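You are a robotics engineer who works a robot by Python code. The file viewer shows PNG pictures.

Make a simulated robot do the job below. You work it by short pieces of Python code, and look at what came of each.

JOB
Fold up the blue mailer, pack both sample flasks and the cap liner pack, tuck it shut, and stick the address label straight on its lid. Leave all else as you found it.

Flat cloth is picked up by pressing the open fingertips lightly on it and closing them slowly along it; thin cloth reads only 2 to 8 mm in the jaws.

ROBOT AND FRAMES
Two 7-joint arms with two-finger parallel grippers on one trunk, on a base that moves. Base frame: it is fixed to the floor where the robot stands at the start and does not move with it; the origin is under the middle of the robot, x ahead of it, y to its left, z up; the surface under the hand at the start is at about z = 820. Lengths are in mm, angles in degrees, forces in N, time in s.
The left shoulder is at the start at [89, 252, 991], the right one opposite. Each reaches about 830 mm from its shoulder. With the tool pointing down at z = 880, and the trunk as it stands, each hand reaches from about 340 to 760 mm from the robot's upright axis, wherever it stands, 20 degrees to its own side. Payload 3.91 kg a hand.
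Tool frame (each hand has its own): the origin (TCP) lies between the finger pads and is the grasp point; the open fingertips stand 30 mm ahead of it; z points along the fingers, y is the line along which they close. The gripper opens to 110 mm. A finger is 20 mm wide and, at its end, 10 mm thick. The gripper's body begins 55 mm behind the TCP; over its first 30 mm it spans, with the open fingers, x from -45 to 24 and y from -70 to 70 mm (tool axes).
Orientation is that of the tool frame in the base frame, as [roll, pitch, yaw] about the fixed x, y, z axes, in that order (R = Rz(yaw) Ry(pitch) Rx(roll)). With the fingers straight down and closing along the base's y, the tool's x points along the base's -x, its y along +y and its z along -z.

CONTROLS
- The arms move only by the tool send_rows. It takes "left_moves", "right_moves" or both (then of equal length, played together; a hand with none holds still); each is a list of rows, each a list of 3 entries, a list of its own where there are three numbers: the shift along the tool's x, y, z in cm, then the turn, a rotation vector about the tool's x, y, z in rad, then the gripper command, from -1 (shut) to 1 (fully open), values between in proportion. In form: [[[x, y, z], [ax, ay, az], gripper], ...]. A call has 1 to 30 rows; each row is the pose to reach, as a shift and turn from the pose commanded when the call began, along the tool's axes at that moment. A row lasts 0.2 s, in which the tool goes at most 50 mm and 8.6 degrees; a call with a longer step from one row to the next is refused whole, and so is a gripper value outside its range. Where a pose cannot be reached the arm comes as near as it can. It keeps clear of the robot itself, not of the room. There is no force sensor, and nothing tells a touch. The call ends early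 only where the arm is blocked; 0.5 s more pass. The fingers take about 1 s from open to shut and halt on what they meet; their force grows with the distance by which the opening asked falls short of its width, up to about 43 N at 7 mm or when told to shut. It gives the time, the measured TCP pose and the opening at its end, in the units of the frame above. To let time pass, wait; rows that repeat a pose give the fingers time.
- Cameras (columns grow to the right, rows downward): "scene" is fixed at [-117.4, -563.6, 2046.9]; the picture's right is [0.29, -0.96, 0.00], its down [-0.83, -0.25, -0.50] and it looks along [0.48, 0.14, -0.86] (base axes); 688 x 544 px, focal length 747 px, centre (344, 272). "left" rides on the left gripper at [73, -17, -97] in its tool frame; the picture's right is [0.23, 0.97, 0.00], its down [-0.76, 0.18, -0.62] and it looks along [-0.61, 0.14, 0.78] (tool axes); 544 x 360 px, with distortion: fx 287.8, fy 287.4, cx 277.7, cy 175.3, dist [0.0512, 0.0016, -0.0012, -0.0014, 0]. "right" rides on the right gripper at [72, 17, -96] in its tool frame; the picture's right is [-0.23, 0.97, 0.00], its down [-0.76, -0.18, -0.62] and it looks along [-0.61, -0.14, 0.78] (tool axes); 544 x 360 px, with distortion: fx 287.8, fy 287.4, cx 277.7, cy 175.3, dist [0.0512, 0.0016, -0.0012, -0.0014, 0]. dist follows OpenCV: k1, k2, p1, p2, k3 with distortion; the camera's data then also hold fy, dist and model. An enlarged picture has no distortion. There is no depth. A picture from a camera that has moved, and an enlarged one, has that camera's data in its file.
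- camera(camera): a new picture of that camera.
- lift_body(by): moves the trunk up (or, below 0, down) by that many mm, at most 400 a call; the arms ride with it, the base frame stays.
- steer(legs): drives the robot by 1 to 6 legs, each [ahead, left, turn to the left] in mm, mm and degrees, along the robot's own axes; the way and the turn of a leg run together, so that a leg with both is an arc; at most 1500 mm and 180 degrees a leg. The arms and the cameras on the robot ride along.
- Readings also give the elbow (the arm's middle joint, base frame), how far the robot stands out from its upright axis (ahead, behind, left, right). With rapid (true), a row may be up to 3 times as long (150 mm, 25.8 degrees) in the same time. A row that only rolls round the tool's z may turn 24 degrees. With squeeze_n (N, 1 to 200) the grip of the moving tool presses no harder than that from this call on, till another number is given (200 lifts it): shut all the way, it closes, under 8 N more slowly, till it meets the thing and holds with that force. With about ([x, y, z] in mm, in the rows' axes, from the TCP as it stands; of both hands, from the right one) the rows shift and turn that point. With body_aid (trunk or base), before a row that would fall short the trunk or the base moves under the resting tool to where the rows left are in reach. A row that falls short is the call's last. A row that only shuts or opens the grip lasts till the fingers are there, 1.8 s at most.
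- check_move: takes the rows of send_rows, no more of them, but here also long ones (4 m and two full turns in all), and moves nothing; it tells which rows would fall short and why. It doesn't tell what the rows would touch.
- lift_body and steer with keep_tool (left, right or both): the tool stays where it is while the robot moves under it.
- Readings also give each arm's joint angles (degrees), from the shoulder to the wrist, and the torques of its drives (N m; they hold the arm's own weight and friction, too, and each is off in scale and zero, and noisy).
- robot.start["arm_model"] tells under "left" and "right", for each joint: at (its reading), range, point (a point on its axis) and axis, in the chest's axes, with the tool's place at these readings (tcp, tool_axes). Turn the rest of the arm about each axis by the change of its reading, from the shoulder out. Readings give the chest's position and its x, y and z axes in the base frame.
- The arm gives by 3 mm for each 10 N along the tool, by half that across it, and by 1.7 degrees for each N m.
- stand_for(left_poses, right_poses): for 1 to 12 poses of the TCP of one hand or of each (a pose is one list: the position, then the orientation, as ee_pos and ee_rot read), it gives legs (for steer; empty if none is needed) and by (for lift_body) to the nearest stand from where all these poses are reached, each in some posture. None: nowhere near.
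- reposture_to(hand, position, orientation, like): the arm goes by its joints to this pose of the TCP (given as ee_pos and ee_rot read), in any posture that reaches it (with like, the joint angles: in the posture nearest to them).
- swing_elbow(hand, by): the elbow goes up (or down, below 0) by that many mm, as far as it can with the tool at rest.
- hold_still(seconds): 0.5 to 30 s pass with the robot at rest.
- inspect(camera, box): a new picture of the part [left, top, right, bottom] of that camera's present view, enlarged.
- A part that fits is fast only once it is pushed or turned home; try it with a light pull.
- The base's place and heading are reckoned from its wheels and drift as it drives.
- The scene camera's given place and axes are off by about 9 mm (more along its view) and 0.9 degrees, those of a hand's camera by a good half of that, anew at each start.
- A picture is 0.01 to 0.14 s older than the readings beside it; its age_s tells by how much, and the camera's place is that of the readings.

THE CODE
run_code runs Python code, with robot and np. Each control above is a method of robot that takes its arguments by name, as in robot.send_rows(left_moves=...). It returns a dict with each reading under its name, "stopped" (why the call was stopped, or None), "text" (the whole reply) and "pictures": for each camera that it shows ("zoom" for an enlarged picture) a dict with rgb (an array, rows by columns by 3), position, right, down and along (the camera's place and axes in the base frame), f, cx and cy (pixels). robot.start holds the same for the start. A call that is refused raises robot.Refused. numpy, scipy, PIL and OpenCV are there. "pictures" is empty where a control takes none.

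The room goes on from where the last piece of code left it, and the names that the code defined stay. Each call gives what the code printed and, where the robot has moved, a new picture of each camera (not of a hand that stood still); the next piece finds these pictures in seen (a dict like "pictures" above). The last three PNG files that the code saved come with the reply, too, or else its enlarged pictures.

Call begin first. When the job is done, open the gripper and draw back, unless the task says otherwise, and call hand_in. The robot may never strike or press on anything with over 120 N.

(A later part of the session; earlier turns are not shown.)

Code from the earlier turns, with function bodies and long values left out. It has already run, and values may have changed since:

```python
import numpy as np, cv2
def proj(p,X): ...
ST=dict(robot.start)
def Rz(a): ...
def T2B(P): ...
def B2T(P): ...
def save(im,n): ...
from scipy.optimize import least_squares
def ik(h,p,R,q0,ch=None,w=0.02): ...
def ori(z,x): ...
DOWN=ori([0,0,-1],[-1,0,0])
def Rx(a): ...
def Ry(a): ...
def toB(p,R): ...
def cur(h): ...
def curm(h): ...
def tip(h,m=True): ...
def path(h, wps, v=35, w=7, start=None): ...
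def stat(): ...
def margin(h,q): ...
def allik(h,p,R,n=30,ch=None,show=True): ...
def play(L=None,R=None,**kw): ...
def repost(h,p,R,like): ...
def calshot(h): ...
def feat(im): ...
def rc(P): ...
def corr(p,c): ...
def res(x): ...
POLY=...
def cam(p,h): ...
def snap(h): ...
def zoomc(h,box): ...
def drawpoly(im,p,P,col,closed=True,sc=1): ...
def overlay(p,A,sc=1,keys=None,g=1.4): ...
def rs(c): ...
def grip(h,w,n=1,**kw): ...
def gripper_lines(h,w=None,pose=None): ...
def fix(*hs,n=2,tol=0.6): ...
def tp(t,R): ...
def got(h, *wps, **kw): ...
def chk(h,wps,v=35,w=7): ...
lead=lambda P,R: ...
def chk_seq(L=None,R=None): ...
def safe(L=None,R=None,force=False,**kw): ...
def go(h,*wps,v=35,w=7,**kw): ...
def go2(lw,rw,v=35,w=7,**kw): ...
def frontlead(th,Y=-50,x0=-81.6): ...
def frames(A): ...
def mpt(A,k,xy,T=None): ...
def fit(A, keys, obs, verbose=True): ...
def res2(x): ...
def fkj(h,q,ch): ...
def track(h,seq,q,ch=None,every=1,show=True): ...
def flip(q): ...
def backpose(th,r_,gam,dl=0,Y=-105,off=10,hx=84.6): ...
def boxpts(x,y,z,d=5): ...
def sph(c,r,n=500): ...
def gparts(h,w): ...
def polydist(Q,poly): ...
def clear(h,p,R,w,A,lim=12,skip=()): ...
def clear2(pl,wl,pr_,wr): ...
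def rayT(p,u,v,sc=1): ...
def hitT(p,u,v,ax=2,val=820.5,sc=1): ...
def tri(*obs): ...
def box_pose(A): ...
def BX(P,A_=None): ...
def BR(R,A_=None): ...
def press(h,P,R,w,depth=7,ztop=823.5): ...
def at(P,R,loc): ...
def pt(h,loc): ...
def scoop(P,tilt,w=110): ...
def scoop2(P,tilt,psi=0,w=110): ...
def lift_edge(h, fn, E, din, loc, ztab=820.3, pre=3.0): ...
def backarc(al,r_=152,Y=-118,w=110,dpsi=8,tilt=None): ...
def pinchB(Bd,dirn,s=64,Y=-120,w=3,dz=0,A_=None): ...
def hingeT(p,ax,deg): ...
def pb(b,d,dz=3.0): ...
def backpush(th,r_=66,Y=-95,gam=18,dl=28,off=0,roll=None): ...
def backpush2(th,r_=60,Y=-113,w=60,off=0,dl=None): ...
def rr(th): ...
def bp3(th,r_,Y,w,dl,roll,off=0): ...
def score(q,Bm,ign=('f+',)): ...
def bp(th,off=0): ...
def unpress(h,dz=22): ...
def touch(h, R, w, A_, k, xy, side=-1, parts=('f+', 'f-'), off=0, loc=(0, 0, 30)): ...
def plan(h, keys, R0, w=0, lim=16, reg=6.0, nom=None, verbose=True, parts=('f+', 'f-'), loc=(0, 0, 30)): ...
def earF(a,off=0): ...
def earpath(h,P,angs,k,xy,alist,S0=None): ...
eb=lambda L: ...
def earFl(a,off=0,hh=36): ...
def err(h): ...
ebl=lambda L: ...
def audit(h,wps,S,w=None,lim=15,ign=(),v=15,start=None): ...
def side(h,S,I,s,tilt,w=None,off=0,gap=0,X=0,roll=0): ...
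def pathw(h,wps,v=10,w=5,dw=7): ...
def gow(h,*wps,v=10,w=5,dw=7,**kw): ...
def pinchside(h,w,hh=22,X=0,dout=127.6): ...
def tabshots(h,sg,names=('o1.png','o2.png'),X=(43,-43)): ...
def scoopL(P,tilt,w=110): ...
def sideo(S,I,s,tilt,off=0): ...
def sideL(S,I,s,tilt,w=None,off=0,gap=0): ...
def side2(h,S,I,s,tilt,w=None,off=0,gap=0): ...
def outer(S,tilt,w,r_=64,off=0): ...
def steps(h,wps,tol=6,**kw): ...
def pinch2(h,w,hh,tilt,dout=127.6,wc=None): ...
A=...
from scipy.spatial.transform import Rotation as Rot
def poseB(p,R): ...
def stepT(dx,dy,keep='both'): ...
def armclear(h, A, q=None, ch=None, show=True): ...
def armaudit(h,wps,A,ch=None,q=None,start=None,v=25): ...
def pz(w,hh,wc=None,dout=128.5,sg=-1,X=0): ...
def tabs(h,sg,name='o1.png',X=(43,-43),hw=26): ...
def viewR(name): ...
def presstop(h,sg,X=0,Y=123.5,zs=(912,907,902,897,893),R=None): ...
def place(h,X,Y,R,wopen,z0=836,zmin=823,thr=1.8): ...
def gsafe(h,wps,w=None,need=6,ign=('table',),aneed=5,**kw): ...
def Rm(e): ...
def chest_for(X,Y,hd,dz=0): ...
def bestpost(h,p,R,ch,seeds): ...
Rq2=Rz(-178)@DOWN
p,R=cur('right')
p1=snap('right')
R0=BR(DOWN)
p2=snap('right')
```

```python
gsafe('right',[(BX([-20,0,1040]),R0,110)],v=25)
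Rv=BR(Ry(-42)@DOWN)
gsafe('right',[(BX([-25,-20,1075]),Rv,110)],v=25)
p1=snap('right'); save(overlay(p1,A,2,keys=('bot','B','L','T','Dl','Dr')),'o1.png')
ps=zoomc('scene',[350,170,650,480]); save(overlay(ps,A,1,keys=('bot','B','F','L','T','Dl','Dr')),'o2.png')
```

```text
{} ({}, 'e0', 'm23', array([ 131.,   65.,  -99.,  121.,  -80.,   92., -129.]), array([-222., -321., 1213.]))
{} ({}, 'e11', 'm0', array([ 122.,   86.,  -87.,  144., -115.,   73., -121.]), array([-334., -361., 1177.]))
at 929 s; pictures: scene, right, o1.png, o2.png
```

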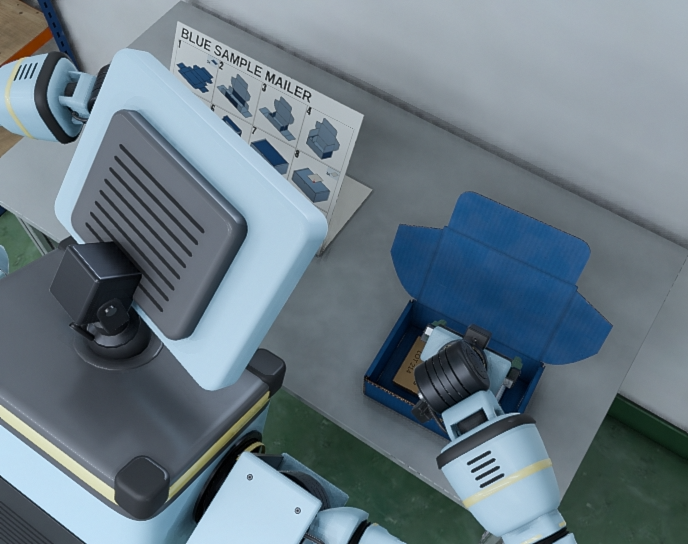

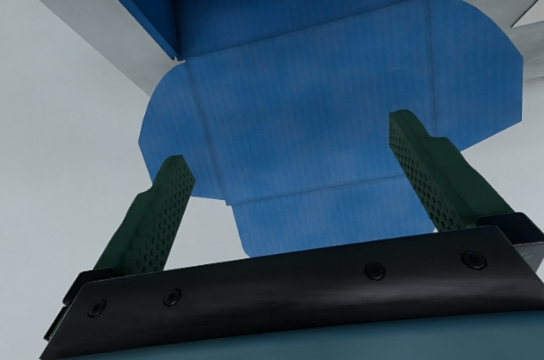

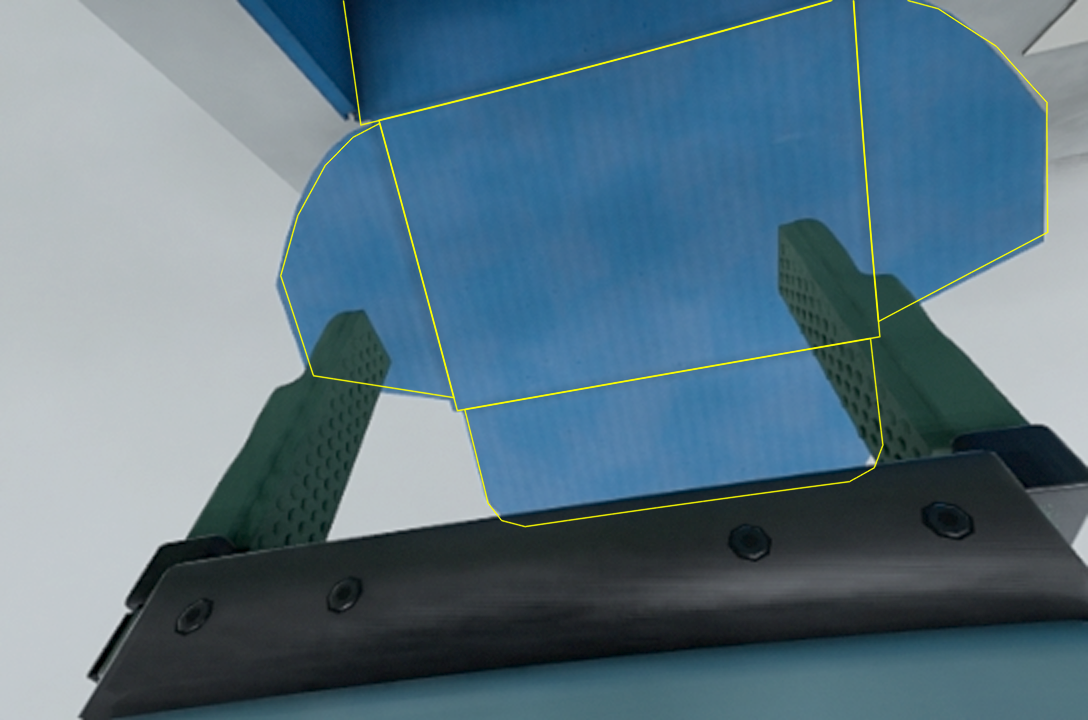

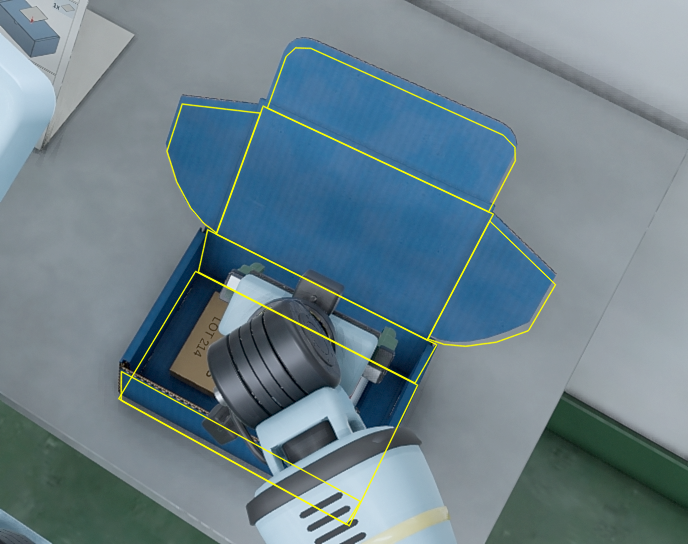

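```python
A=fit(A,['x','y','L','Dr','Dl'],[(p1,2,[(277,282,'Dr',(229,-187,1.5)),(452,411,'L',(322,-112.8,1.5)),(1046,111,'Dl',(229,187,1.5)),(1044,240,'Dl',(286,187,1.5)),(374,121,'L',(165,-112.8,1.5)),(357,123,'B',(165,-122.5,1.5))])])
def St(A_=None,**k): B=dict(A_ or A); B.update(k); return B
def theta(A_): return 180-A_['B']-A_['L']
def Lof(th,A_=None): return 180-(A_ or A)['B']-th
def pinchP(A_,k,xy,phi,sgn,back=0):
    T=frames(A_)[k]; zt=T[:3,:3]@np.array([np.cos(np.radians(phi)),np.sin(np.radians(phi)),0]); yt=sgn*T[:3,2]; R=np.c_[np.cross(yt,zt),yt,zt]
    t=(T@np.array([xy[0],xy[1],0,1]))[:3]-back*zt; return tp(t,R),R
def evalseq(h,poses,states,ch,q0,skip,w=4):
    seq=[toB(p,R) for p,R in poses]
    q,e=ik(h,*seq[0],q0,ch)
    o=track(h,seq,q,ch,show=False); W={}
    for (p,R),S_,(q_,e_,_) in zip(poses,states,o):
        for k,v in list(clear(h,p,R,w,S_,25).items())+list(armclear(h,S_,q_,ch).items()):
            if k not in skip and v<25: W[k]=min(W.get(k,99),v)
    return 'e%.0f m%.0f'%(max(x[1] for x in o),min(margin(h,x[0]) for x in o)),np.round(o[0][0]),np.round(o[-1][0]),W
print(theta(A))
for st in ((-435,-30,0,20),(-435,100,0,20)):
  for phi,xy in ((135,(268,-160)),(155,(268,-160))):
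    for sgn in (1,-1):
      for th in (100,85):
        states=[St(L=Lof(t)) for t in np.linspace(theta(A),th,4)]+[St(L=Lof(th),Dr=d) for d in np.linspace(10,137,12)]
        poses=[pinchP(S_,'Dr',xy,phi,sgn) for S_ in states]
        res=[evalseq('right',poses,states,chest_for(*st),[120,30,-90,80,-85,90,q7],('f+:Dr','f-:Dr')) for q7 in (-100,100)]
        res.sort(key=lambda r:(float(r[0].split()[0][1:]),-float(r[0].split()[1][1:])))
        print(st[:2],phi,sgn,th,*res[0])
```

```text
{'x': 2.4, 'y': -89.3, 'L': -22.4, 'Dr': 4.8, 'Dl': 6.7} res [-0.7 -2.8  2.2 -0.5 -0.7 -4.8  0.1 -2.3 -0.   3.8 -1.1  5.3]
117.34395768280365
(-435, -30) 135 1 100 e195 m0 [  92.   24.  -29.   52.  -87.  115. -172.] [ 136.   16. -108.  105. -100.  102.  -55.] {'f+:L': 18, 'body:L': 21, 'body:T': 9}
(-435, -30) 135 1 85 e202 m0 [  92.   24.  -29.   52.  -87.  115. -172.] [ 137.   16. -112.  119. -110.  104.  -35.] {'f+:L': 18, 'body:L': 21, 'body:T': 9}
(-435, -30) 135 -1 100 e0 m14 [112.  36. -84.  53. -46.  97. -57.] [ 138.   15. -110.  105.  -99.  101.  125.] {'f-:L': 18, 'body:L': 21, 'body:T': 9}
(-435, -30) 135 -1 85 e0 m0 [112.  36. -84.  53. -46.  97. -57.] [ 137.   16. -112.  119. -110.  104.  145.] {'f-:L': 18, 'body:L': 21, 'body:T': 9}
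(-435, -30) 155 1 100 e218 m0 [ 105.   22.  -54.   43.  -84.  115. -172.] [ 135.   22. -103.   97.  -87.   97.  -66.] {'f+:L': 17, 'body:T': -1, 'body:L': 21}
(-435, -30) 155 1 85 e218 m0 [ 105.   22.  -54.   43.  -84.  115. -172.] [ 132.   27. -100.  116. -101.   97.  -48.] {'f+:L': 17, 'body:T': -1, 'body:L': 21}
(-435, -30) 155 -1 100 e0 m9 [118.  26. -92.  46. -56. 106. -58.] [ 136.   21. -106.   97.  -85.   95.  114.] {'cam:T': 11, 'f-:L': 17, 'body:T': -1, 'body:L': 21}
(-435, -30) 155 -1 85 e0 m9 [118.  26. -92.  46. -56. 106. -58.] [ 133.   26. -102.  116. -101.   96.  132.] {'cam:T': 11, 'f-:L': 17, 'body:T': -1, 'body:L': 21}
(-435, 100) 135 1 100 e380 m0 [116.  35. -95.  27. -42. 112. 103.] [  55.    4.  -30.  144. -164.  115.  172.] {'fore:F': 20, 'upper:F': 24, 'f+:L': 18, 'body:L': 21, 'body:T': 9}
(-435, 100) 135 1 85 e342 m0 [116.  35. -95.  27. -42. 112. 103.] [  39.   -5.  -18.  144. -164.  113.  172.] {'f+:L': 18, 'body:L': 21, 'body:T': 9}
(-435, 100) 135 -1 100 e0 m3 [116.  35. -95.  27. -42. 112. -77.] [ 133.   39. -106.  117. -110.  104.  114.] {'f-:L': 18, 'body:L': 21, 'body:T': 9}
(-435, 100) 135 -1 85 e6 m0 [116.  35. -95.  27. -42. 112. -77.] [ 127.   44. -103.  132. -127.  110.  128.] {'f-:L': 18, 'body:L': 21, 'body:T': 9}
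(-435, 100) 155 1 100 e458 m0 [ 123.   29. -112.   28.  -46.  113.   99.] [ 170.    2. -147.  130.   16.   44.  172.] {'f+:L': 17, 'body:T': -1, 'body:L': 21}
(-435, 100) 155 1 85 e355 m0 [ 123.   29. -112.   28.  -46.  113.   99.] [  54.   -7.  -17.  144. -164.  115.  172.] {'upper:F': 21, 'fore:F': 19, 'f+:L': 17, 'body:T': -1, 'body:L': 21}
(-435, 100) 155 -1 100 e0 m2 [ 123.   29. -112.   28.  -46.  113.  -81.] [ 135.   42. -104.  106.  -92.   97.  103.] {'cam:T': 11, 'f-:L': 17, 'body:T': -1, 'body:L': 21}
(-435, 100) 155 -1 85 e0 m2 [ 123.   29. -112.   28.  -46.  113.  -81.] [ 128.   50.  -96.  125. -109.   99.  117.] {'cam:T': 11, 'f-:L': 17, 'body:T': -1, 'body:L': 21}
at 929 s; pictures: none, as the robot has not moved
```

```python
A.update(x=0.5,y=-87.5,L=-22.6,Dr=3,Dl=2)
gsafe('right',[(BX([-20,0,1060]),R0,60)],v=25)
stepT(0,-240,keep=None)
PD=(268,-160); PHI=133
pre=pinchP(A,'Dr',PD,PHI,-1,back=55)
print(pre[0],np.round(pre[1],2), Rot.from_matrix(cur('right')[1].T@pre[1]).magnitude()*57.3)
mid=(np.array([70,-350,1080.]),Rz(-45)@DOWN,50)
wps=[mid,(pre[0]+[0,-25,15],pre[1],50),(pre[0],pre[1],50)]
print(audit('right',wps,A,lim=30),armaudit('right',wps,A))
```

```text
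{} ({}, 'e0', 'm2', array([ 128.,   65.,  -92.,  120.,  -79.,   97., -129.]), array([-219., -320., 1208.]))
step 0 -240 t 3.1 None axis [-431.2  -18.3] -16.7 []
[ 172.  -299.7 1050.7] [[ 0.3  0.9 -0.3]
 [ 0.7  0.   0.7]
 [ 0.6 -0.5 -0.6]] 112.67184127744386
{} ({}, 'e6', 'm0', array([ 117.,   26., -105.,   27.,  -29.,  108.,  -73.]), array([ -73., -399., 1178.]))
at 934 s; pictures: scene, right, left
```

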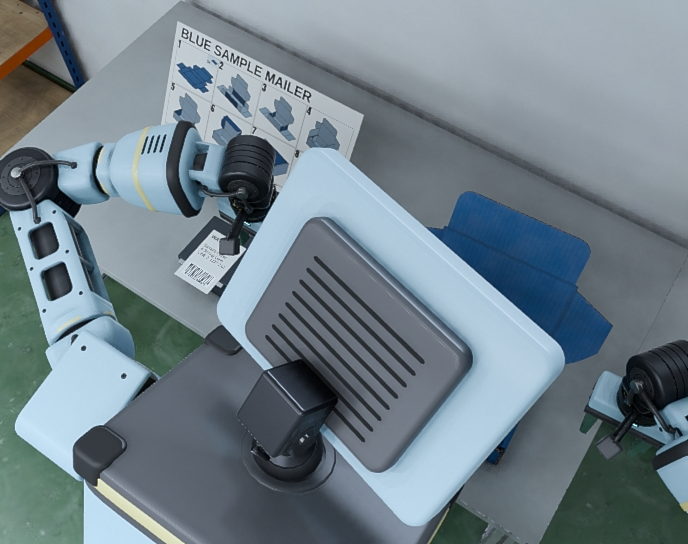

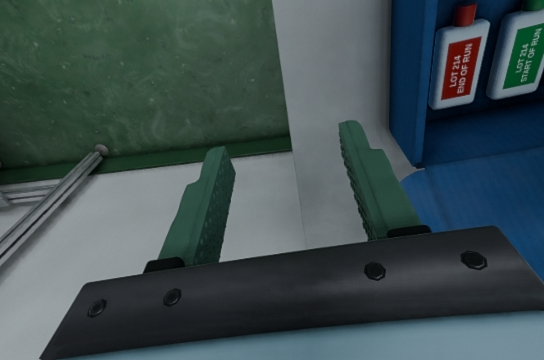

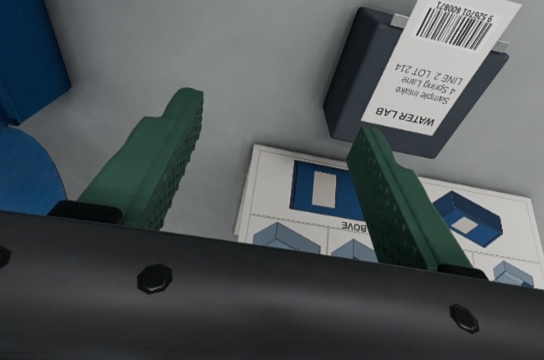

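```python
for st in ((-431,-18,0,20),(-400,-40,0,20),(-400,-80,0,20),(-380,-40,0,20)):
  for phi in (125,133):
      for th in (117.3,105):
        states=[A]+[St(L=Lof(t)) for t in np.linspace(theta(A),th,4)]+[St(L=Lof(th),Dr=d) for d in np.linspace(10,137,12)]
        poses=[pinchP(S_,'Dr',PD,phi,-1,back=(50 if i==0 else 0)) for i,S_ in enumerate(states)]
        print(st[:2],phi,th,*evalseq('right',poses,states,chest_for(*st),[115,30,-90,50,-45,100,-60],('f+:Dr','f-:Dr')))
```

```text
(-431, -18) 125 117.3 e0 m13 [113.  38. -87.  42. -36. 102. -65.] [ 138.   10. -115.   92.  -93.  101.  109.] {'f-:L': 19, 'body:L': 23, 'body:T': 18}
(-431, -18) 125 105 e0 m12 [113.  38. -87.  42. -36. 102. -65.] [ 139.   13. -114.  105. -101.  103.  125.] {'f-:L': 19, 'body:L': 23, 'body:T': 18}
(-431, -18) 133 117.3 e0 m9 [117.  33. -90.  38. -40. 106. -66.] [ 138.   12. -114.   88.  -87.  100.  105.] {'f-:L': 18, 'body:L': 21, 'body:T': 11}
(-431, -18) 133 105 e0 m9 [117.  33. -90.  38. -40. 106. -66.] [ 139.   16. -111.  103.  -96.  100.  121.] {'f-:L': 18, 'body:L': 21, 'body:T': 11}
(-400, -40) 125 117.3 e0 m14 [112.  45. -86.  61. -35.  93. -59.] [ 140.    8. -115.   96.  -89.  101.  114.] {'f-:L': 19, 'body:L': 23, 'body:T': 18}
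(-400, -40) 125 105 e0 m6 [112.  45. -86.  61. -35.  93. -59.] [ 142.    9. -115.  108.  -96.  102.  131.] {'f-:L': 19, 'body:L': 23, 'body:T': 18}
(-400, -40) 133 117.3 e0 m15 [116.  41. -89.  58. -39.  97. -58.] [ 140.   10. -113.   92.  -84.  100.  111.] {'f-:L': 18, 'body:L': 21, 'body:T': 11}
(-400, -40) 133 105 e0 m12 [116.  41. -89.  58. -39.  97. -58.] [ 141.   12. -111.  106.  -92.  100.  127.] {'f-:L': 18, 'body:L': 21, 'body:T': 11}
(-400, -80) 125 117.3 e0 m13 [112.  43. -85.  65. -35.  88. -55.] [ 140.    1. -114.   90.  -86.  102.  114.] {'f-:L': 19, 'body:L': 23, 'body:T': 18}
(-400, -80) 125 105 e0 m8 [112.  43. -85.  65. -35.  88. -55.] [ 142.    2. -114.  102.  -93.  102.  131.] {'f-:L': 19, 'body:L': 23, 'body:T': 18}
(-400, -80) 133 117.3 e0 m15 [116.  39. -88.  61. -39.  93. -54.] [ 139.    3. -113.   86.  -81.  100.  111.] {'f-:L': 18, 'body:L': 21, 'body:T': 11}
(-400, -80) 133 105 e0 m14 [116.  39. -88.  61. -39.  93. -54.] [ 141.    5. -111.  100.  -89.  100.  127.] {'f-:L': 18, 'body:L': 21, 'body:T': 11}
(-380, -40) 125 117.3 e0 m14 [112.  49. -86.  68. -35.  90. -57.] [ 142.    8. -115.  100.  -87.  101.  118.] {'f-:L': 19, 'body:L': 23, 'body:T': 18}
(-380, -40) 125 105 e0 m2 [112.  49. -86.  68. -35.  90. -57.] [ 143.    8. -115.  112.  -94.  102.  134.] {'f-:L': 19, 'body:L': 23, 'body:T': 18}
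(-380, -40) 133 117.3 e0 m15 [116.  46. -88.  66. -39.  94. -55.] [ 141.   10. -113.   97.  -82.  100.  114.] {'f-:L': 18, 'body:L': 21, 'body:T': 11}
(-380, -40) 133 105 e0 m8 [116.  46. -88.  66. -39.  94. -55.] [ 142.   12. -111.  110.  -90.  100.  130.] {'f-:L': 18, 'body:L': 21, 'body:T': 11}
at 934 s; pictures: none, as the robot has not moved
```

```python
stepT(26,-20,keep=None)
PHI=126
pre=pinchP(A,'Dr',PD,PHI,-1,back=52)
gsafe('right',[(np.array([90,-360,1080.]),Rz(-50)@DOWN,50),(pre[0]+[-5,-20,5],pre[1],50),(pre[0],pre[1],50)],v=20,need=10); fix('right')
p1=snap('right'); save(overlay(p1,A,2,keys=('bot','B','L','T','Dl','Dr','Ir')),'o1.png'); stat()
```

```text
step 26 -20 t 1.5 None axis [-408.5  -41.6] -17.3 []
{} ({}, 'e0', 'm18', array([115.,  40., -98.,  52., -28.,  94., -65.]), array([ -85., -487., 1170.]))
left tcp [ -13.6  238.3 1061.2] tip [ -13.6  238.3 1031.2] err [ 0.6 -0.  -0.3] aerr [0. 0. 0.] w 70.1 q [ 125.3   64.5  -86.9  125.6  -78.2   97.9 -118.1]
right tcp [ 167.  -303.7 1043. ] tip [ 158.6 -279.9 1026.8] err [-0.5  0.5  0.8] aerr [ 0.2 -0.2 -0. ] w 49.8 q [111.5  40.3 -89.7  53.3 -33.7  95.1 -62.4]
at 941 s; pictures: scene, right, left, o1.png
```

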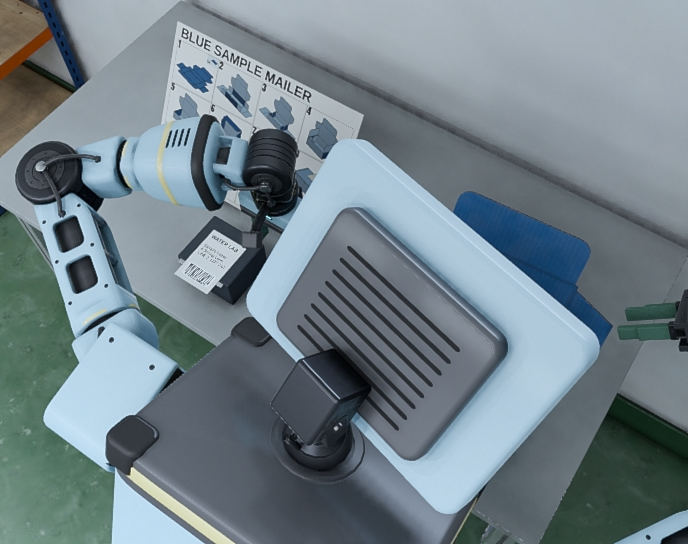

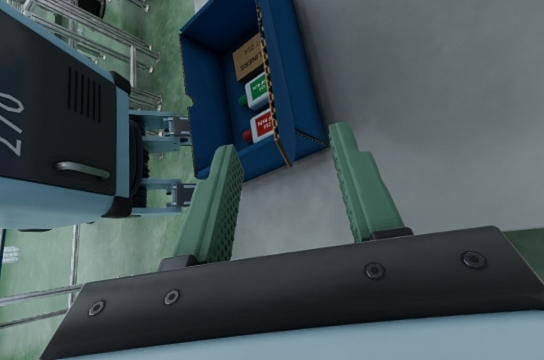

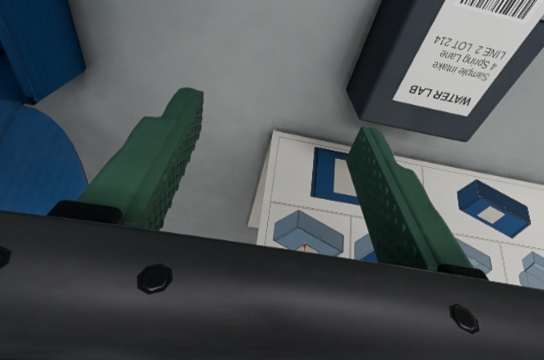

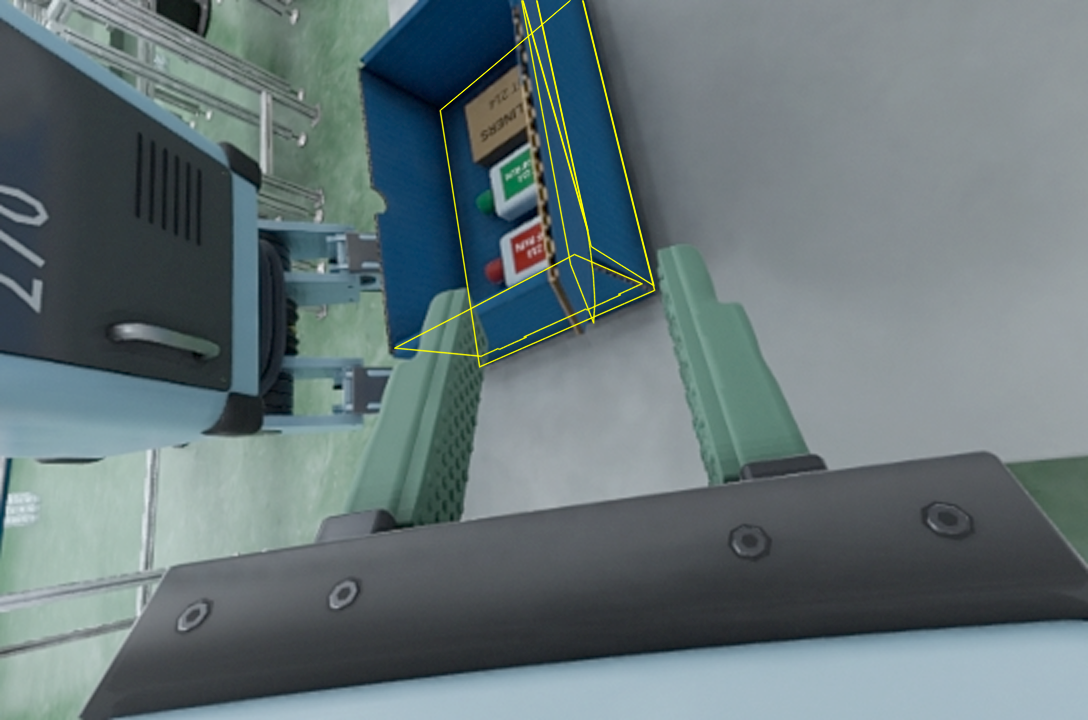

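```python
A=fit(A,['x','y','yaw','L','Dr','F'],[(p1,2,[(553,277,'Dr',(286,-187)),(581,333,'Dr',(229,-187)),(654,290,'bot',(82.5,-127,-1.5)),(391,350,'F',(-164.4,-122.5)),(361,68,'F',(-164.4,122.5)),(372,185,'F',(-164.4,10)),(595,258,'B',(165,-122.5))])])
save(overlay(p1,A,2,keys=('bot','B','L','T','Dl','Dr','F')),'o1.png')
P0=pinchP(A,'Dr',PD,PHI,-1); print(theta(A),clear('right',*P0,30,A,lim=20))
```

```text
{'x': 1.4, 'y': -89.3, 'yaw': 2.8, 'L': -22.4, 'Dr': 6.5, 'F': 88.9} res [ 0.4  1.1 -0.4 -0.8  3.3  5.9 -0.6  1.8 -0.6 -2.5  1.7  2.1 -3.9 -7. ]
117.33542530387578 {'f+:Dr': 13, 'f-:Dr': 13}
at 941 s; pictures: o1.png
```

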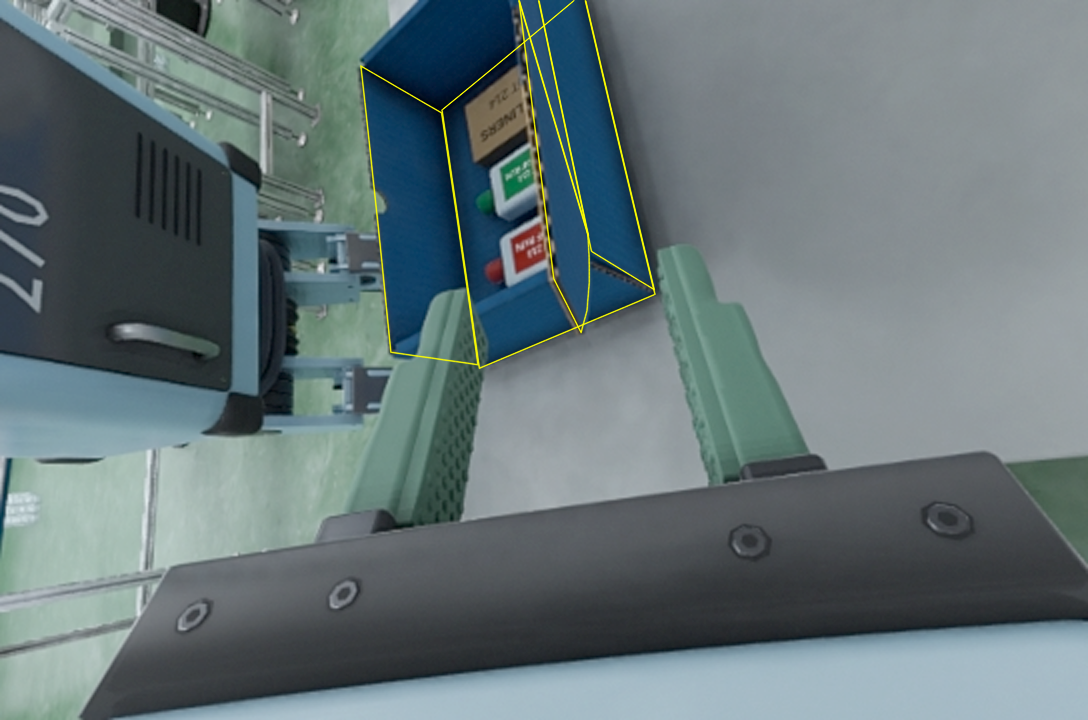

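```python
pre=pinchP(A,'Dr',PD,PHI,-1,back=45)
go('right',(*pre,34),v=8); go('right',(*P0,34),v=8); fix('right')
gow('right',(*P0,8),dw=6); grip('right',0,3,squeeze_n=20); print('w',ST['right_grip_width'],err('right'))
def sweep(h,k,xy,phi,sgn,S0,S1,n,v=12,w=4,wid=0):
    wps=[]
    for t in np.linspace(0,1,n+1)[1:]:
        S_={kk:S0[kk]+(S1[kk]-S0[kk])*t for kk in S0}; wps.append((*pinchP(S_,k,xy,phi,sgn),wid))
    go(h,*wps,v=v,w=w); return S1
A=sweep('right','Dr',PD,PHI,-1,A,St(Dr=70),16,w=4.5); print(err('right'),ST['right_grip_width'])
p1=snap('right'); save(overlay(p1,A,2,keys=('bot','B','L','T','Dl','Dr','F')),'o1.png'); stat()
```

```text
w 2.3 [-0.1 -0.6 -1.4]
[-1.   0.9 -1.4] 2.3
left tcp [ -13.6  238.9 1060.8] tip [ -13.5  238.9 1030.8] err [ 0.7  0.5 -0.7] aerr [ 0.1 -0.1  0.3] w 70.1 q [ 124.9   64.5  -87.2  125.6  -78.5   97.6 -118.1]
right tcp [  91.8 -221.8 1042.1] tip [ 103.6 -212.8 1016. ] err [-1.   0.9 -1.4] aerr [ 0.4 -0.1 -0.5] w 2.3 q [ 141.4   49.9 -116.8  119.3  -92.8   51.4   52.1]
at 952 s; pictures: scene, right, o1.png
```

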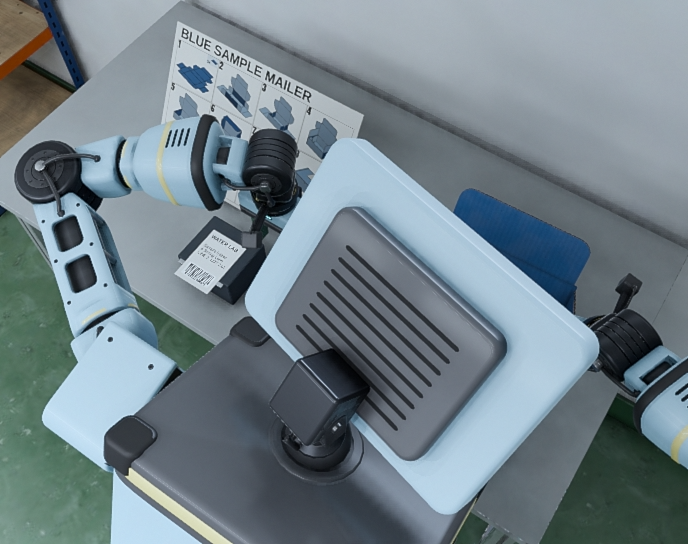

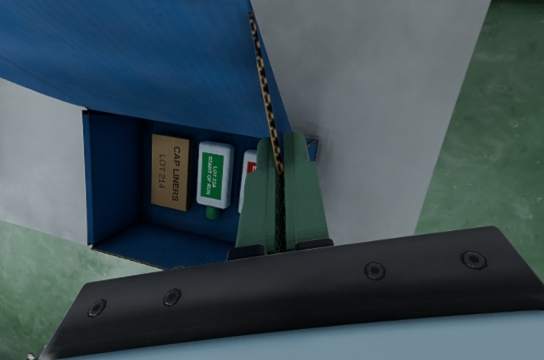

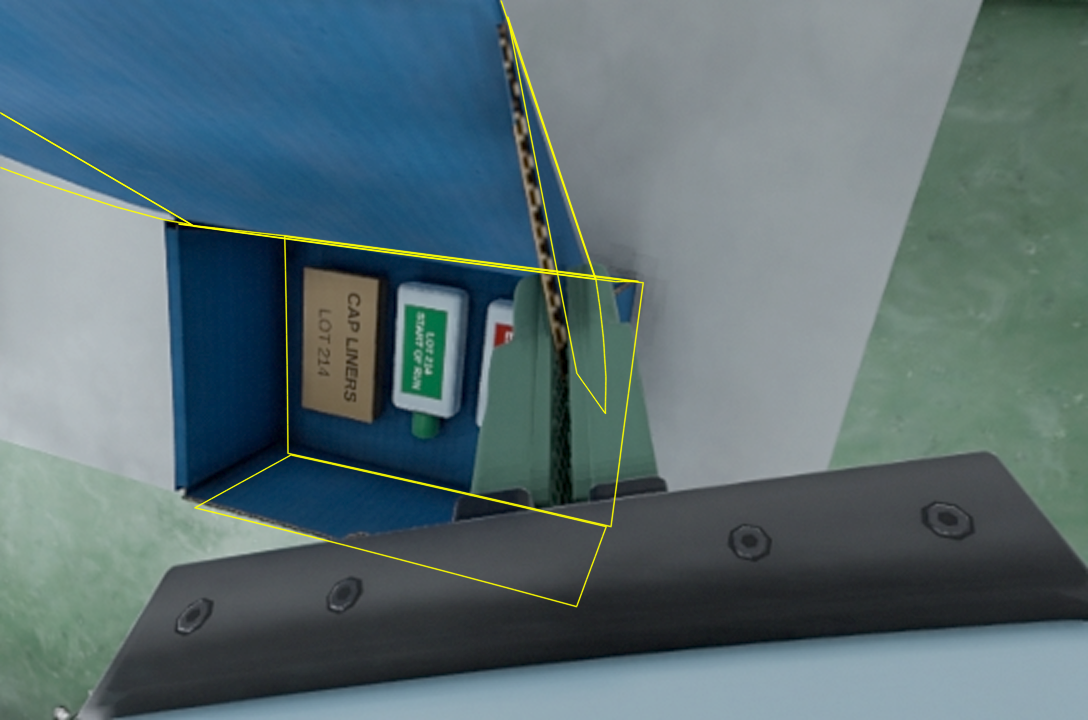

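```python
A=sweep('right','Dr',PD,PHI,-1,A,St(Dr=137),15,w=4.5); print(err('right'),ST['right_grip_width'],np.round(ST['right_joint angles']))
p1=snap('right'); save(overlay(p1,A,2,keys=('bot','B','L','T','Dl','Dr','F')),'o1.png')
A=sweep('right','Dr',PD,PHI,-1,A,St(Dr=92),10,w=4.5)
gow('right',(*pinchP(A,'Dr',PD,PHI,-1),30),dw=4)
go('right',(*pinchP(A,'Dr',PD,PHI,-1,back=55),30),v=8); grip('right',70,3)
p2=snap('right'); save(overlay(p2,A,2,keys=('bot','B','L','T','Dl','Dr','F')),'o2.png'); stat()
```

```text
[-0.   1.8  0.5] 2.3 [ 141.    4. -121.   92.  -84.   94.  112.]
left tcp [ -13.5  238.4 1061.2] tip [ -13.4  238.4 1031.2] err [ 0.7  0.  -0.3] aerr [-0.  -0.1  0.1] w 70.1 q [ 125.4   64.5  -86.8  125.6  -78.1   98.  -118. ]
right tcp [  61.6 -193.7 1094.7] tip [  75.1 -193.9 1067.9] err [-1.2  2.   0. ] aerr [ 0.1 -0.2 -0.2] w 69.8 q [ 151.5   37.2 -114.1  122.8  -92.3   70.8   82.5]
at 962 s; pictures: scene, right, o1.png, o2.png
```

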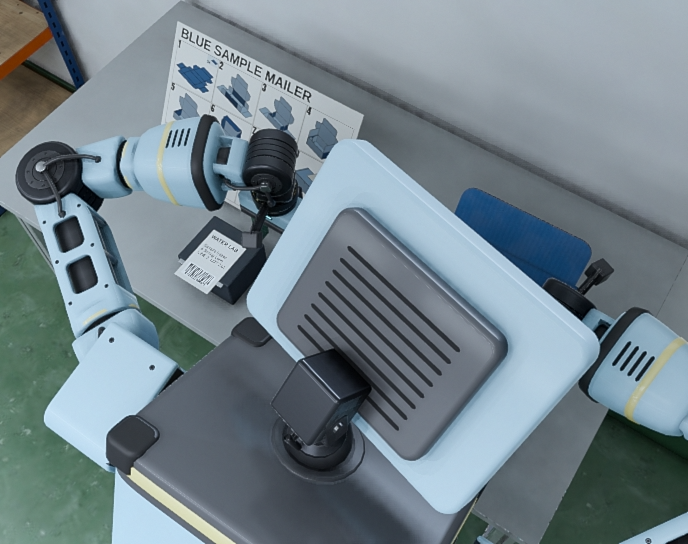

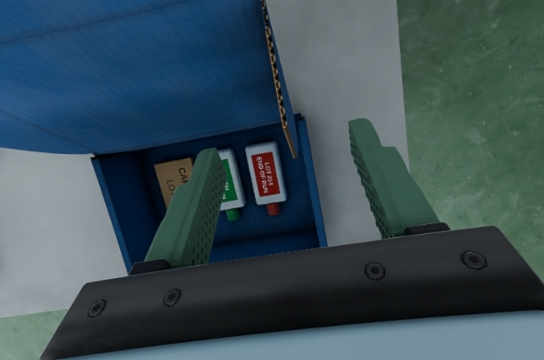

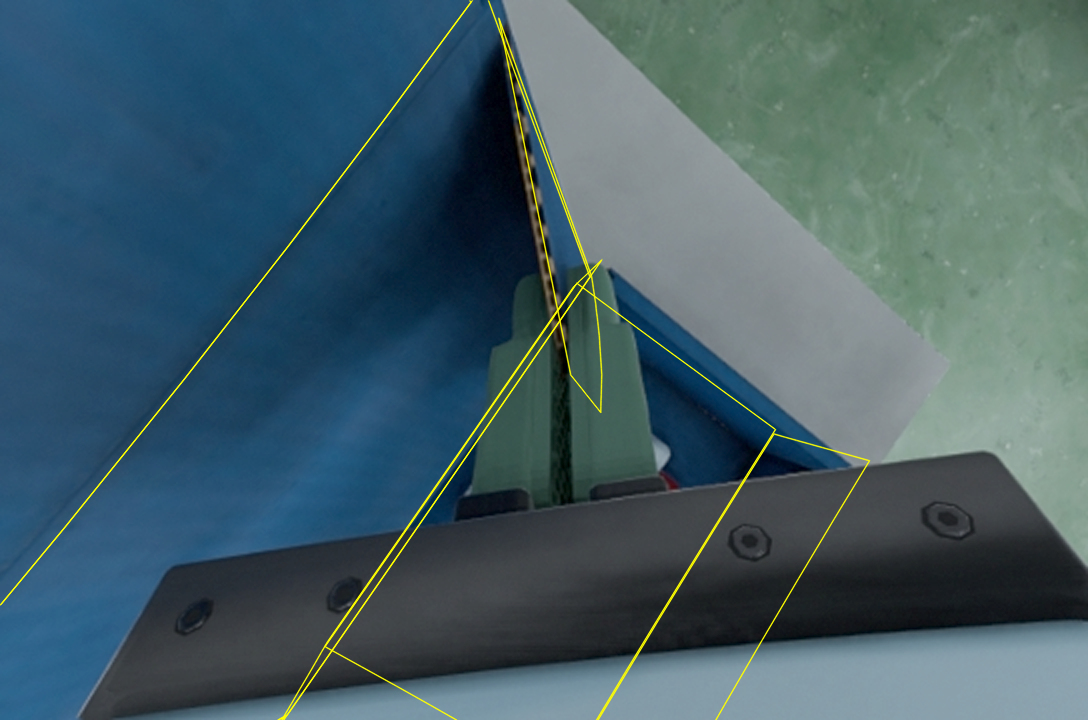

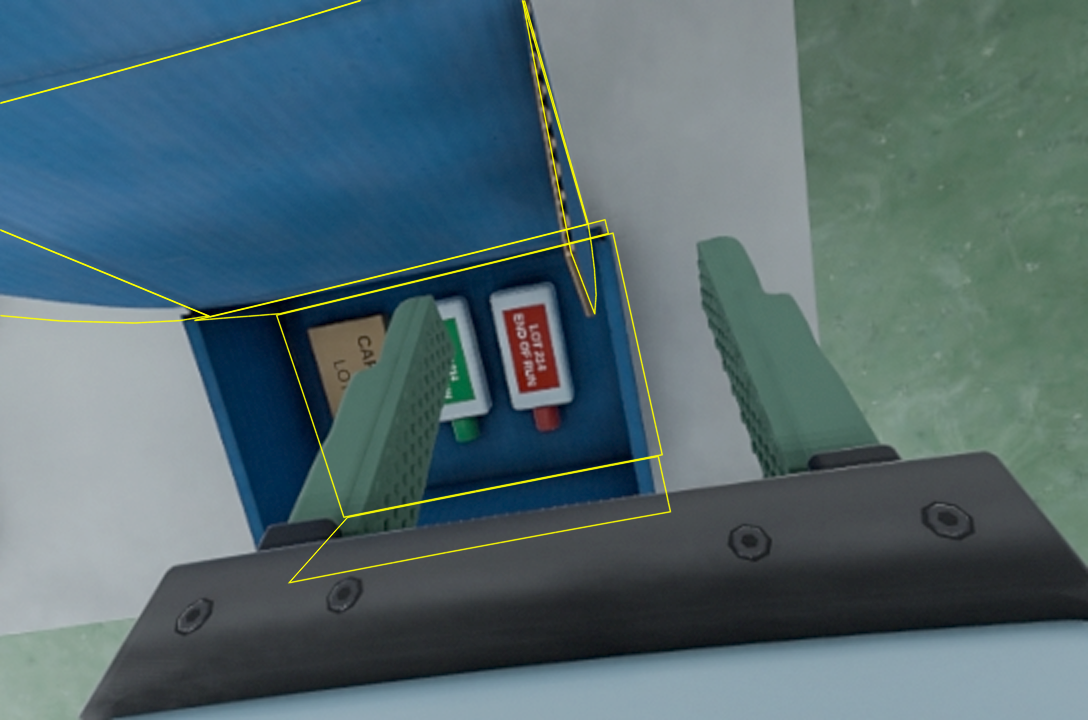

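```python
A=fit(A,['x','y','yaw','Dr'],[(p2,2,[(608,237,'Sr',(82.5,-209,-1.5)),(183,317,'Sl',(82.5,209,-1.5)),(566,255,'Dr',(286,-187)),(590,315,'Dr',(229,-187)),(597,231,'L',(165,-112.8))])])
save(overlay(p2,A,2,keys=('bot','B','L','T','Dl','Dr','F','Ml','Mr')),'o2.png')
p,R=cur('right')
gsafe('right',[(p+[-20,-130,10],R,70)],v=20,ign=('table',))
PDl=(268,160)
for st in ((-408,-42,0,20),(-408,-130,0,20),(-430,-130,0,20)):
  for phi in (-126,-138):
    for sgn in (1,-1):
        states=[A,A]+[St(Dl=d) for d in np.linspace(10,137,12)]
        poses=[pinchP(S_,'Dl',PDl,phi,sgn,back=(50 if i==0 else 0)) for i,S_ in enumerate(states)]
        res=[evalseq('left',poses,states,chest_for(*st),[115,30,-90,50,-45,100,q7],('f+:Dl','f-:Dl')) for q7 in (-100,100)]
        res.sort(key=lambda r:(float(r[0].split()[0][1:]),-float(r[0].split()[1][1:])))
        print(st[:2],phi,sgn,*res[0])
```

```text
{'x': 5.1, 'y': -84.2, 'yaw': 0.2, 'Dr': 91.9} res [ 13.9  -4.4  -4.9   1.3   1.6   2.5  -1.1   2.8 -11.   -4.1]
{'f-:Dr': 25} ({}, 'e0', 'm16', array([135.,  65., -92., 128., -97.,  86.,  62.]), array([-203., -584., 1225.]))
(-408, -42) -126 1 e0 m12 [116.  42. -93.  69. -31.  80. -53.] [ 138.   -7. -115.   77.  -83.  103.  113.] {'body:card': 16, 'fore:card': 19, 'wrist:card': 21, 'f+:L': 19, 'body:L': 22, 'body:T': 17}
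(-408, -42) -126 -1 e145 m0 [  82.   20.  -15.   70.  -87.  113. -172.] [ 137.   -7. -113.   77.  -84.  104.  -67.] {'body:card': 16, 'fore:card': 19, 'wrist:card': 21, 'upper:disp': 19, 'fore:disp': 19, 'f-:L': 19, 'body:L': 22, 'body:T': 17}
(-408, -42) -138 1 e0 m14 [121.  35. -96.  63. -37.  88. -50.] [ 137.   -4. -113.   72.  -75.  101.  108.] {'f+:L': 18, 'body:L': 21, 'body:T': 6}
(-408, -42) -138 -1 e150 m0 [  91.   20.  -28.   63.  -86.  115. -172.] [ 136.   -4. -111.   72.  -77.  103.  -71.] {'f-:L': 18, 'body:L': 21, 'body:T': 6}
(-408, -130) -126 1 e0 m13 [116.  47. -93.  62. -31.  90. -60.] [ 140.    7. -115.   92.  -87.  102.  114.] {'body:card': 16, 'fore:card': 19, 'wrist:card': 21, 'f+:L': 19, 'body:L': 22, 'body:T': 17}
(-408, -130) -126 -1 e176 m0 [  84.   27.  -13.   60.  -83.  115. -172.] [ 139.    8. -114.   92.  -88.  103.  -66.] {'body:card': 16, 'fore:card': 18, 'wrist:card': 21, 'f-:L': 19, 'body:L': 22, 'body:T': 17}
(-408, -130) -138 1 e0 m15 [121.  41. -96.  57. -38.  96. -58.] [ 139.   10. -113.   87.  -79.  100.  109.] {'f+:L': 18, 'body:L': 21, 'body:T': 6}
(-408, -130) -138 -1 e187 m0 [  94.   28.  -29.   54.  -82.  115. -172.] [ 138.   11. -111.   87.  -81.  102.  -71.] {'f-:L': 18, 'body:L': 21, 'body:T': 6}
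(-430, -130) -126 1 e0 m13 [115.  42. -92.  52. -31.  94. -62.] [ 138.    7. -115.   87.  -89.  102.  110.] {'body:card': 16, 'fore:card': 19, 'wrist:card': 21, 'f+:L': 19, 'body:L': 22, 'body:T': 17}
(-430, -130) -126 -1 e195 m0 [  90.   26.  -18.   50.  -85.  115. -172.] [ 137.    7. -113.   87.  -91.  103.  -70.] {'body:card': 16, 'fore:card': 19, 'wrist:card': 21, 'f-:L': 19, 'body:L': 22, 'body:T': 17}
(-430, -130) -138 1 e0 m15 [120.  35. -96.  46. -38. 100. -61.] [ 138.    9. -114.   81.  -80.  100.  105.] {'f+:L': 18, 'body:L': 21, 'body:T': 6}
(-430, -130) -138 -1 e210 m0 [ 100.   25.  -34.   43.  -83.  115. -172.] [ 136.    9. -111.   81.  -82.  102.  -75.] {'f-:L': 18, 'body:L': 21, 'body:T': 6}
at 964 s; pictures: scene, right, o2.png
```

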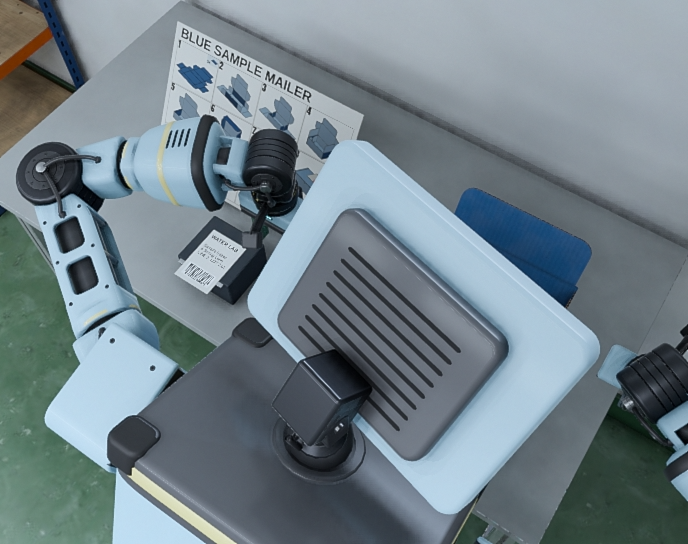

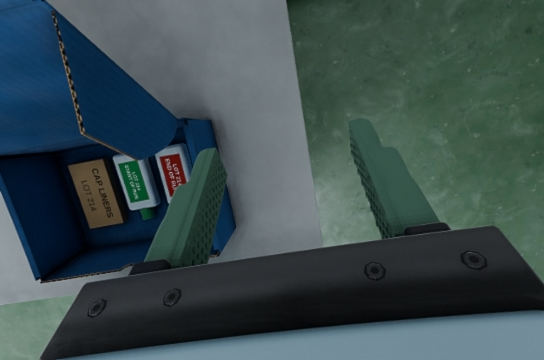

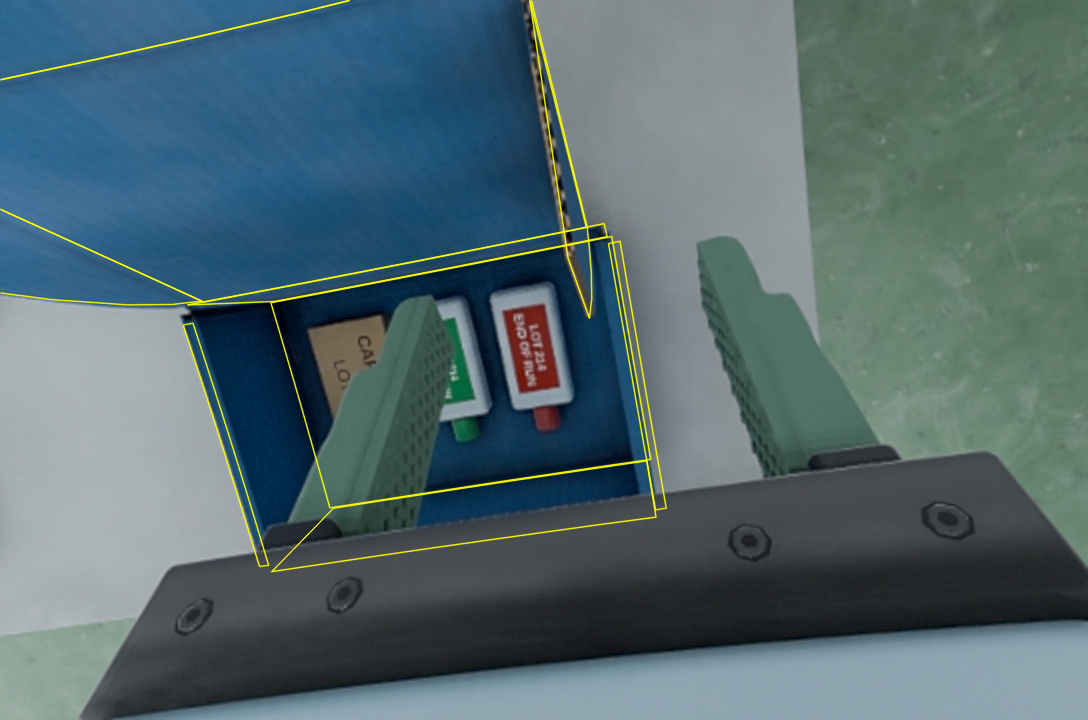

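```python
from scipy.ndimage import map_coordinates
PAN=('bot','F','B','L','T','Dl','Dr','Sl','Sr','Ml','Mr')
def _samples(k,step=5):
    P=np.array(POLY[k],float); out=[];tg=[]
    for a,b in zip(P,np.roll(P,-1,0)):
        n=max(1,int(np.linalg.norm(b-a)/step)); t=(np.arange(n)+0.5)/n
        out.append(a+(b-a)*t[:,None]); tg.append(np.tile((b-a)/np.linalg.norm(b-a),(n,1)))
    return np.vstack(out),np.vstack(tg)
def _dense(k):
    P=np.array(POLY[k],float); return np.vstack([a+(b-a)*np.linspace(0,1,max(2,int(np.linalg.norm(b-a)/10)),endpoint=False)[:,None] for a,b in zip(P,np.roll(P,-1,0))])
def pj(p,W): return proj(p,T2B(W))
def infront(p,W,lim=1.35):
    Q=T2B(W)-p['position']; z=Q@p['along']; return (z>15)&(np.hypot(Q@p['right'],Q@p['down'])<lim*z)
def rmask(p,A_,sc=2):
    H,W_=p['rgb'].shape[:2]; m=np.zeros((H*sc,W_*sc),np.uint8); T=frames(A_)
    for k in PAN:
        D=_dense(k); F=[]
        for dz in (-1.5,1.5):
            W=mpt(A_,k,np.c_[D,np.full(len(D),dz)],T); Q=T2B(W)-p['position']; ok=(Q@p['along']>8)&(np.hypot(Q@p['right'],Q@p['down'])<3*(Q@p['along']))
            if ok.sum()>2: F.append((pj(p,W[ok])+0.5)*sc-0.5)
        if F: cv2.fillConvexPoly(m,np.round(cv2.convexHull(np.clip(np.vstack(F),-5000,5000).astype(np.float32))*8).astype(np.int32),1,shift=3)
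    return m
def gmask(p,h):
    H,W_=p['rgb'].shape[:2]; m=np.zeros((H,W_),np.uint8)
    if h is None or 'gp' not in p: return m
    for hh,(tcp,R,w) in p['gp'].items():
        for n,P in gparts(hh,w).items():
            if hh==h and n not in('f+','f-'): continue
            W=P@R.T+tcp; ok=infront(p,W,2.0)
            if ok.sum()>2: cv2.fillConvexPoly(m,np.round(cv2.convexHull(pj(p,W[ok]).astype(np.float32))).astype(np.int32),1)
    if not p.get('zoomed'): cv2.fillPoly(m,[np.array([[0,300],[60,280],[500,222],[544,260],[544,360],[0,360]] if h=='right' else [[0,205],[544,285],[544,360],[0,360]])],1)
    return cv2.dilate(m,np.ones((9,9),np.uint8))
def shot(h,box=None):
    p=snap(h) if box is None else zoomc(h,box); p=dict(p); p['h']=h; p['zoomed']=box is not None
    p['gp']={hh:(*curm(hh),ST[hh+'_grip_width']) for hh in('left','right')}; return p
def bgmap(p):
    im=cv2.GaussianBlur(p['rgb'].astype(np.float32),(0,0),0.6); mx=im.max(2); sat=(mx-im.min(2))/(mx+1); R_,G_,B_=im[...,0],im[...,1],im[...,2]
    return (((sat<0.24)&(mx>42)&(R_<B_+8))|((G_>B_+4)&(G_>R_+4)&(mx>35))).astype(np.float32)
def efit(A_,keys,pics,rng=(14,6,3),prior=0.15,show=None,verbose=True,pans=PAN):
    x0=np.array([A_[k] for k in keys],float); B=dict(A_)
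    for rg in rng:
        obs=[]; T=frames(B)
        for p in pics:
            m=rmask(p,B); bg=bgmap(p); gm=gmask(p,p.get('h')); H,W_=bg.shape
            for k in pans:
                S,tg=_samples(k)
                for dz in (-1.5,1.5):
                    L=np.c_[S,np.full(len(S),dz)]; W=mpt(B,k,L,T); ok=infront(p,W)
                    if not ok.any(): continue
                    L=L[ok]; uv=pj(p,W[ok]); t=pj(p,mpt(B,k,L+np.c_[tg[ok],np.zeros(ok.sum())],T))-uv; t/=np.linalg.norm(t,axis=1)[:,None]+1e-9; n=np.c_[t[:,1],-t[:,0]]
                    ins=(uv[:,0]>4)&(uv[:,0]<W_-5)&(uv[:,1]>4)&(uv[:,1]<H-5)
                    g=lambda im,q,s=1:map_coordinates(im,[(q[...,1]+0.5)*s-0.5,(q[...,0]+0.5)*s-0.5],order=1 if s==1 else 0,mode='nearest')
                    a=g(m,uv+0.9*n,2)+g(m,uv+3*n,2); b=g(m,uv-0.9*n,2)+g(m,uv-3*n,2); n[b==0]*=-1; sil=ins&((a==0)^(b==0))
                    if not sil.any(): continue
                    L,uv,n=L[sil],uv[sil],n[sil]; s=np.arange(-rg-2,rg+3.01,0.5); Q=uv[:,None]+s[None,:,None]*n[:,None]; v=g(bg,Q); og=g(gm.astype(np.float32),Q)
                    keep=[];tgt=[]
                    for i in range(len(L)):
                        c=[j for j in range(4,len(s)-6) if v[i,j]<0.5<=v[i,j+1] and v[i,j+1:j+7].min()>=0.5 and v[i,j-4:j+1].max()<0.5 and og[i,j-4:j+7].max()==0]
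                        if c:
                            j=min(c,key=lambda j:abs(s[j])); keep.append(i); tgt.append(s[j]+0.5*(0.5-v[i,j])/(v[i,j+1]-v[i,j]))
                    if keep: obs.append((p,k,L[keep],uv[keep]+np.array(tgt)[:,None]*n[keep],n[keep]))
        def f(x):
            C=dict(B); C.update(zip(keys,x)); T=frames(C)
            return np.r_[np.concatenate([((pj(p,mpt(C,k,L,T))-q)*n).sum(1) for p,k,L,q,n in obs]),prior*(x-x0)]
        s_=least_squares(f,[B[k] for k in keys],loss='soft_l1',f_scale=0.8); B.update(zip(keys,map(float,s_.x)))
    r=s_.fun[:-len(keys)]
    if verbose:
        cnt={}
        for p,k,L,q,n in obs: cnt[k]=cnt.get(k,0)+len(L)
        print({k:round(B[k],1) for k in keys},'theta %.1f'%theta(B),'n',cnt,'med %.2f p90 %.2f'%(np.median(abs(r)),np.percentile(abs(r),90)))
    if show:
        for pp,nm in zip(pics,show):
            im=overlay(pp,B,2,keys=PAN)
            for p,k,L,q,n in obs:
                if p is pp:
                    for u,v in q: cv2.circle(im,(int(u*2+1),int(v*2+1)),2,(255,0,0),-1)
            save(im,nm)
    return B
A.update(x=3.5,y=-86,yaw=1.2,Sr=89,Sl=89)
p3=shot('right'); p4=shot('left')
A2=efit(A,['x','y','yaw','B','F','Sl','Sr','L','Dl','Dr'],[p3,p4],show=('o1.png','o2.png'))
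```

```text
{'x': 7.1, 'y': -83.7, 'yaw': 0.9, 'B': 87.5, 'F': 88.9, 'Sl': 89.9, 'Sr': 89.2, 'L': -25.4, 'Dl': 5.5, 'Dr': 90.3} theta 117.9 n {'B': 22, 'L': 30, 'Dr': 29, 'Sl': 40, 'Sr': 39, 'Ml': 19, 'Dl': 20} med 0.34 p90 1.12
at 964 s; pictures: o1.png, o2.png
```

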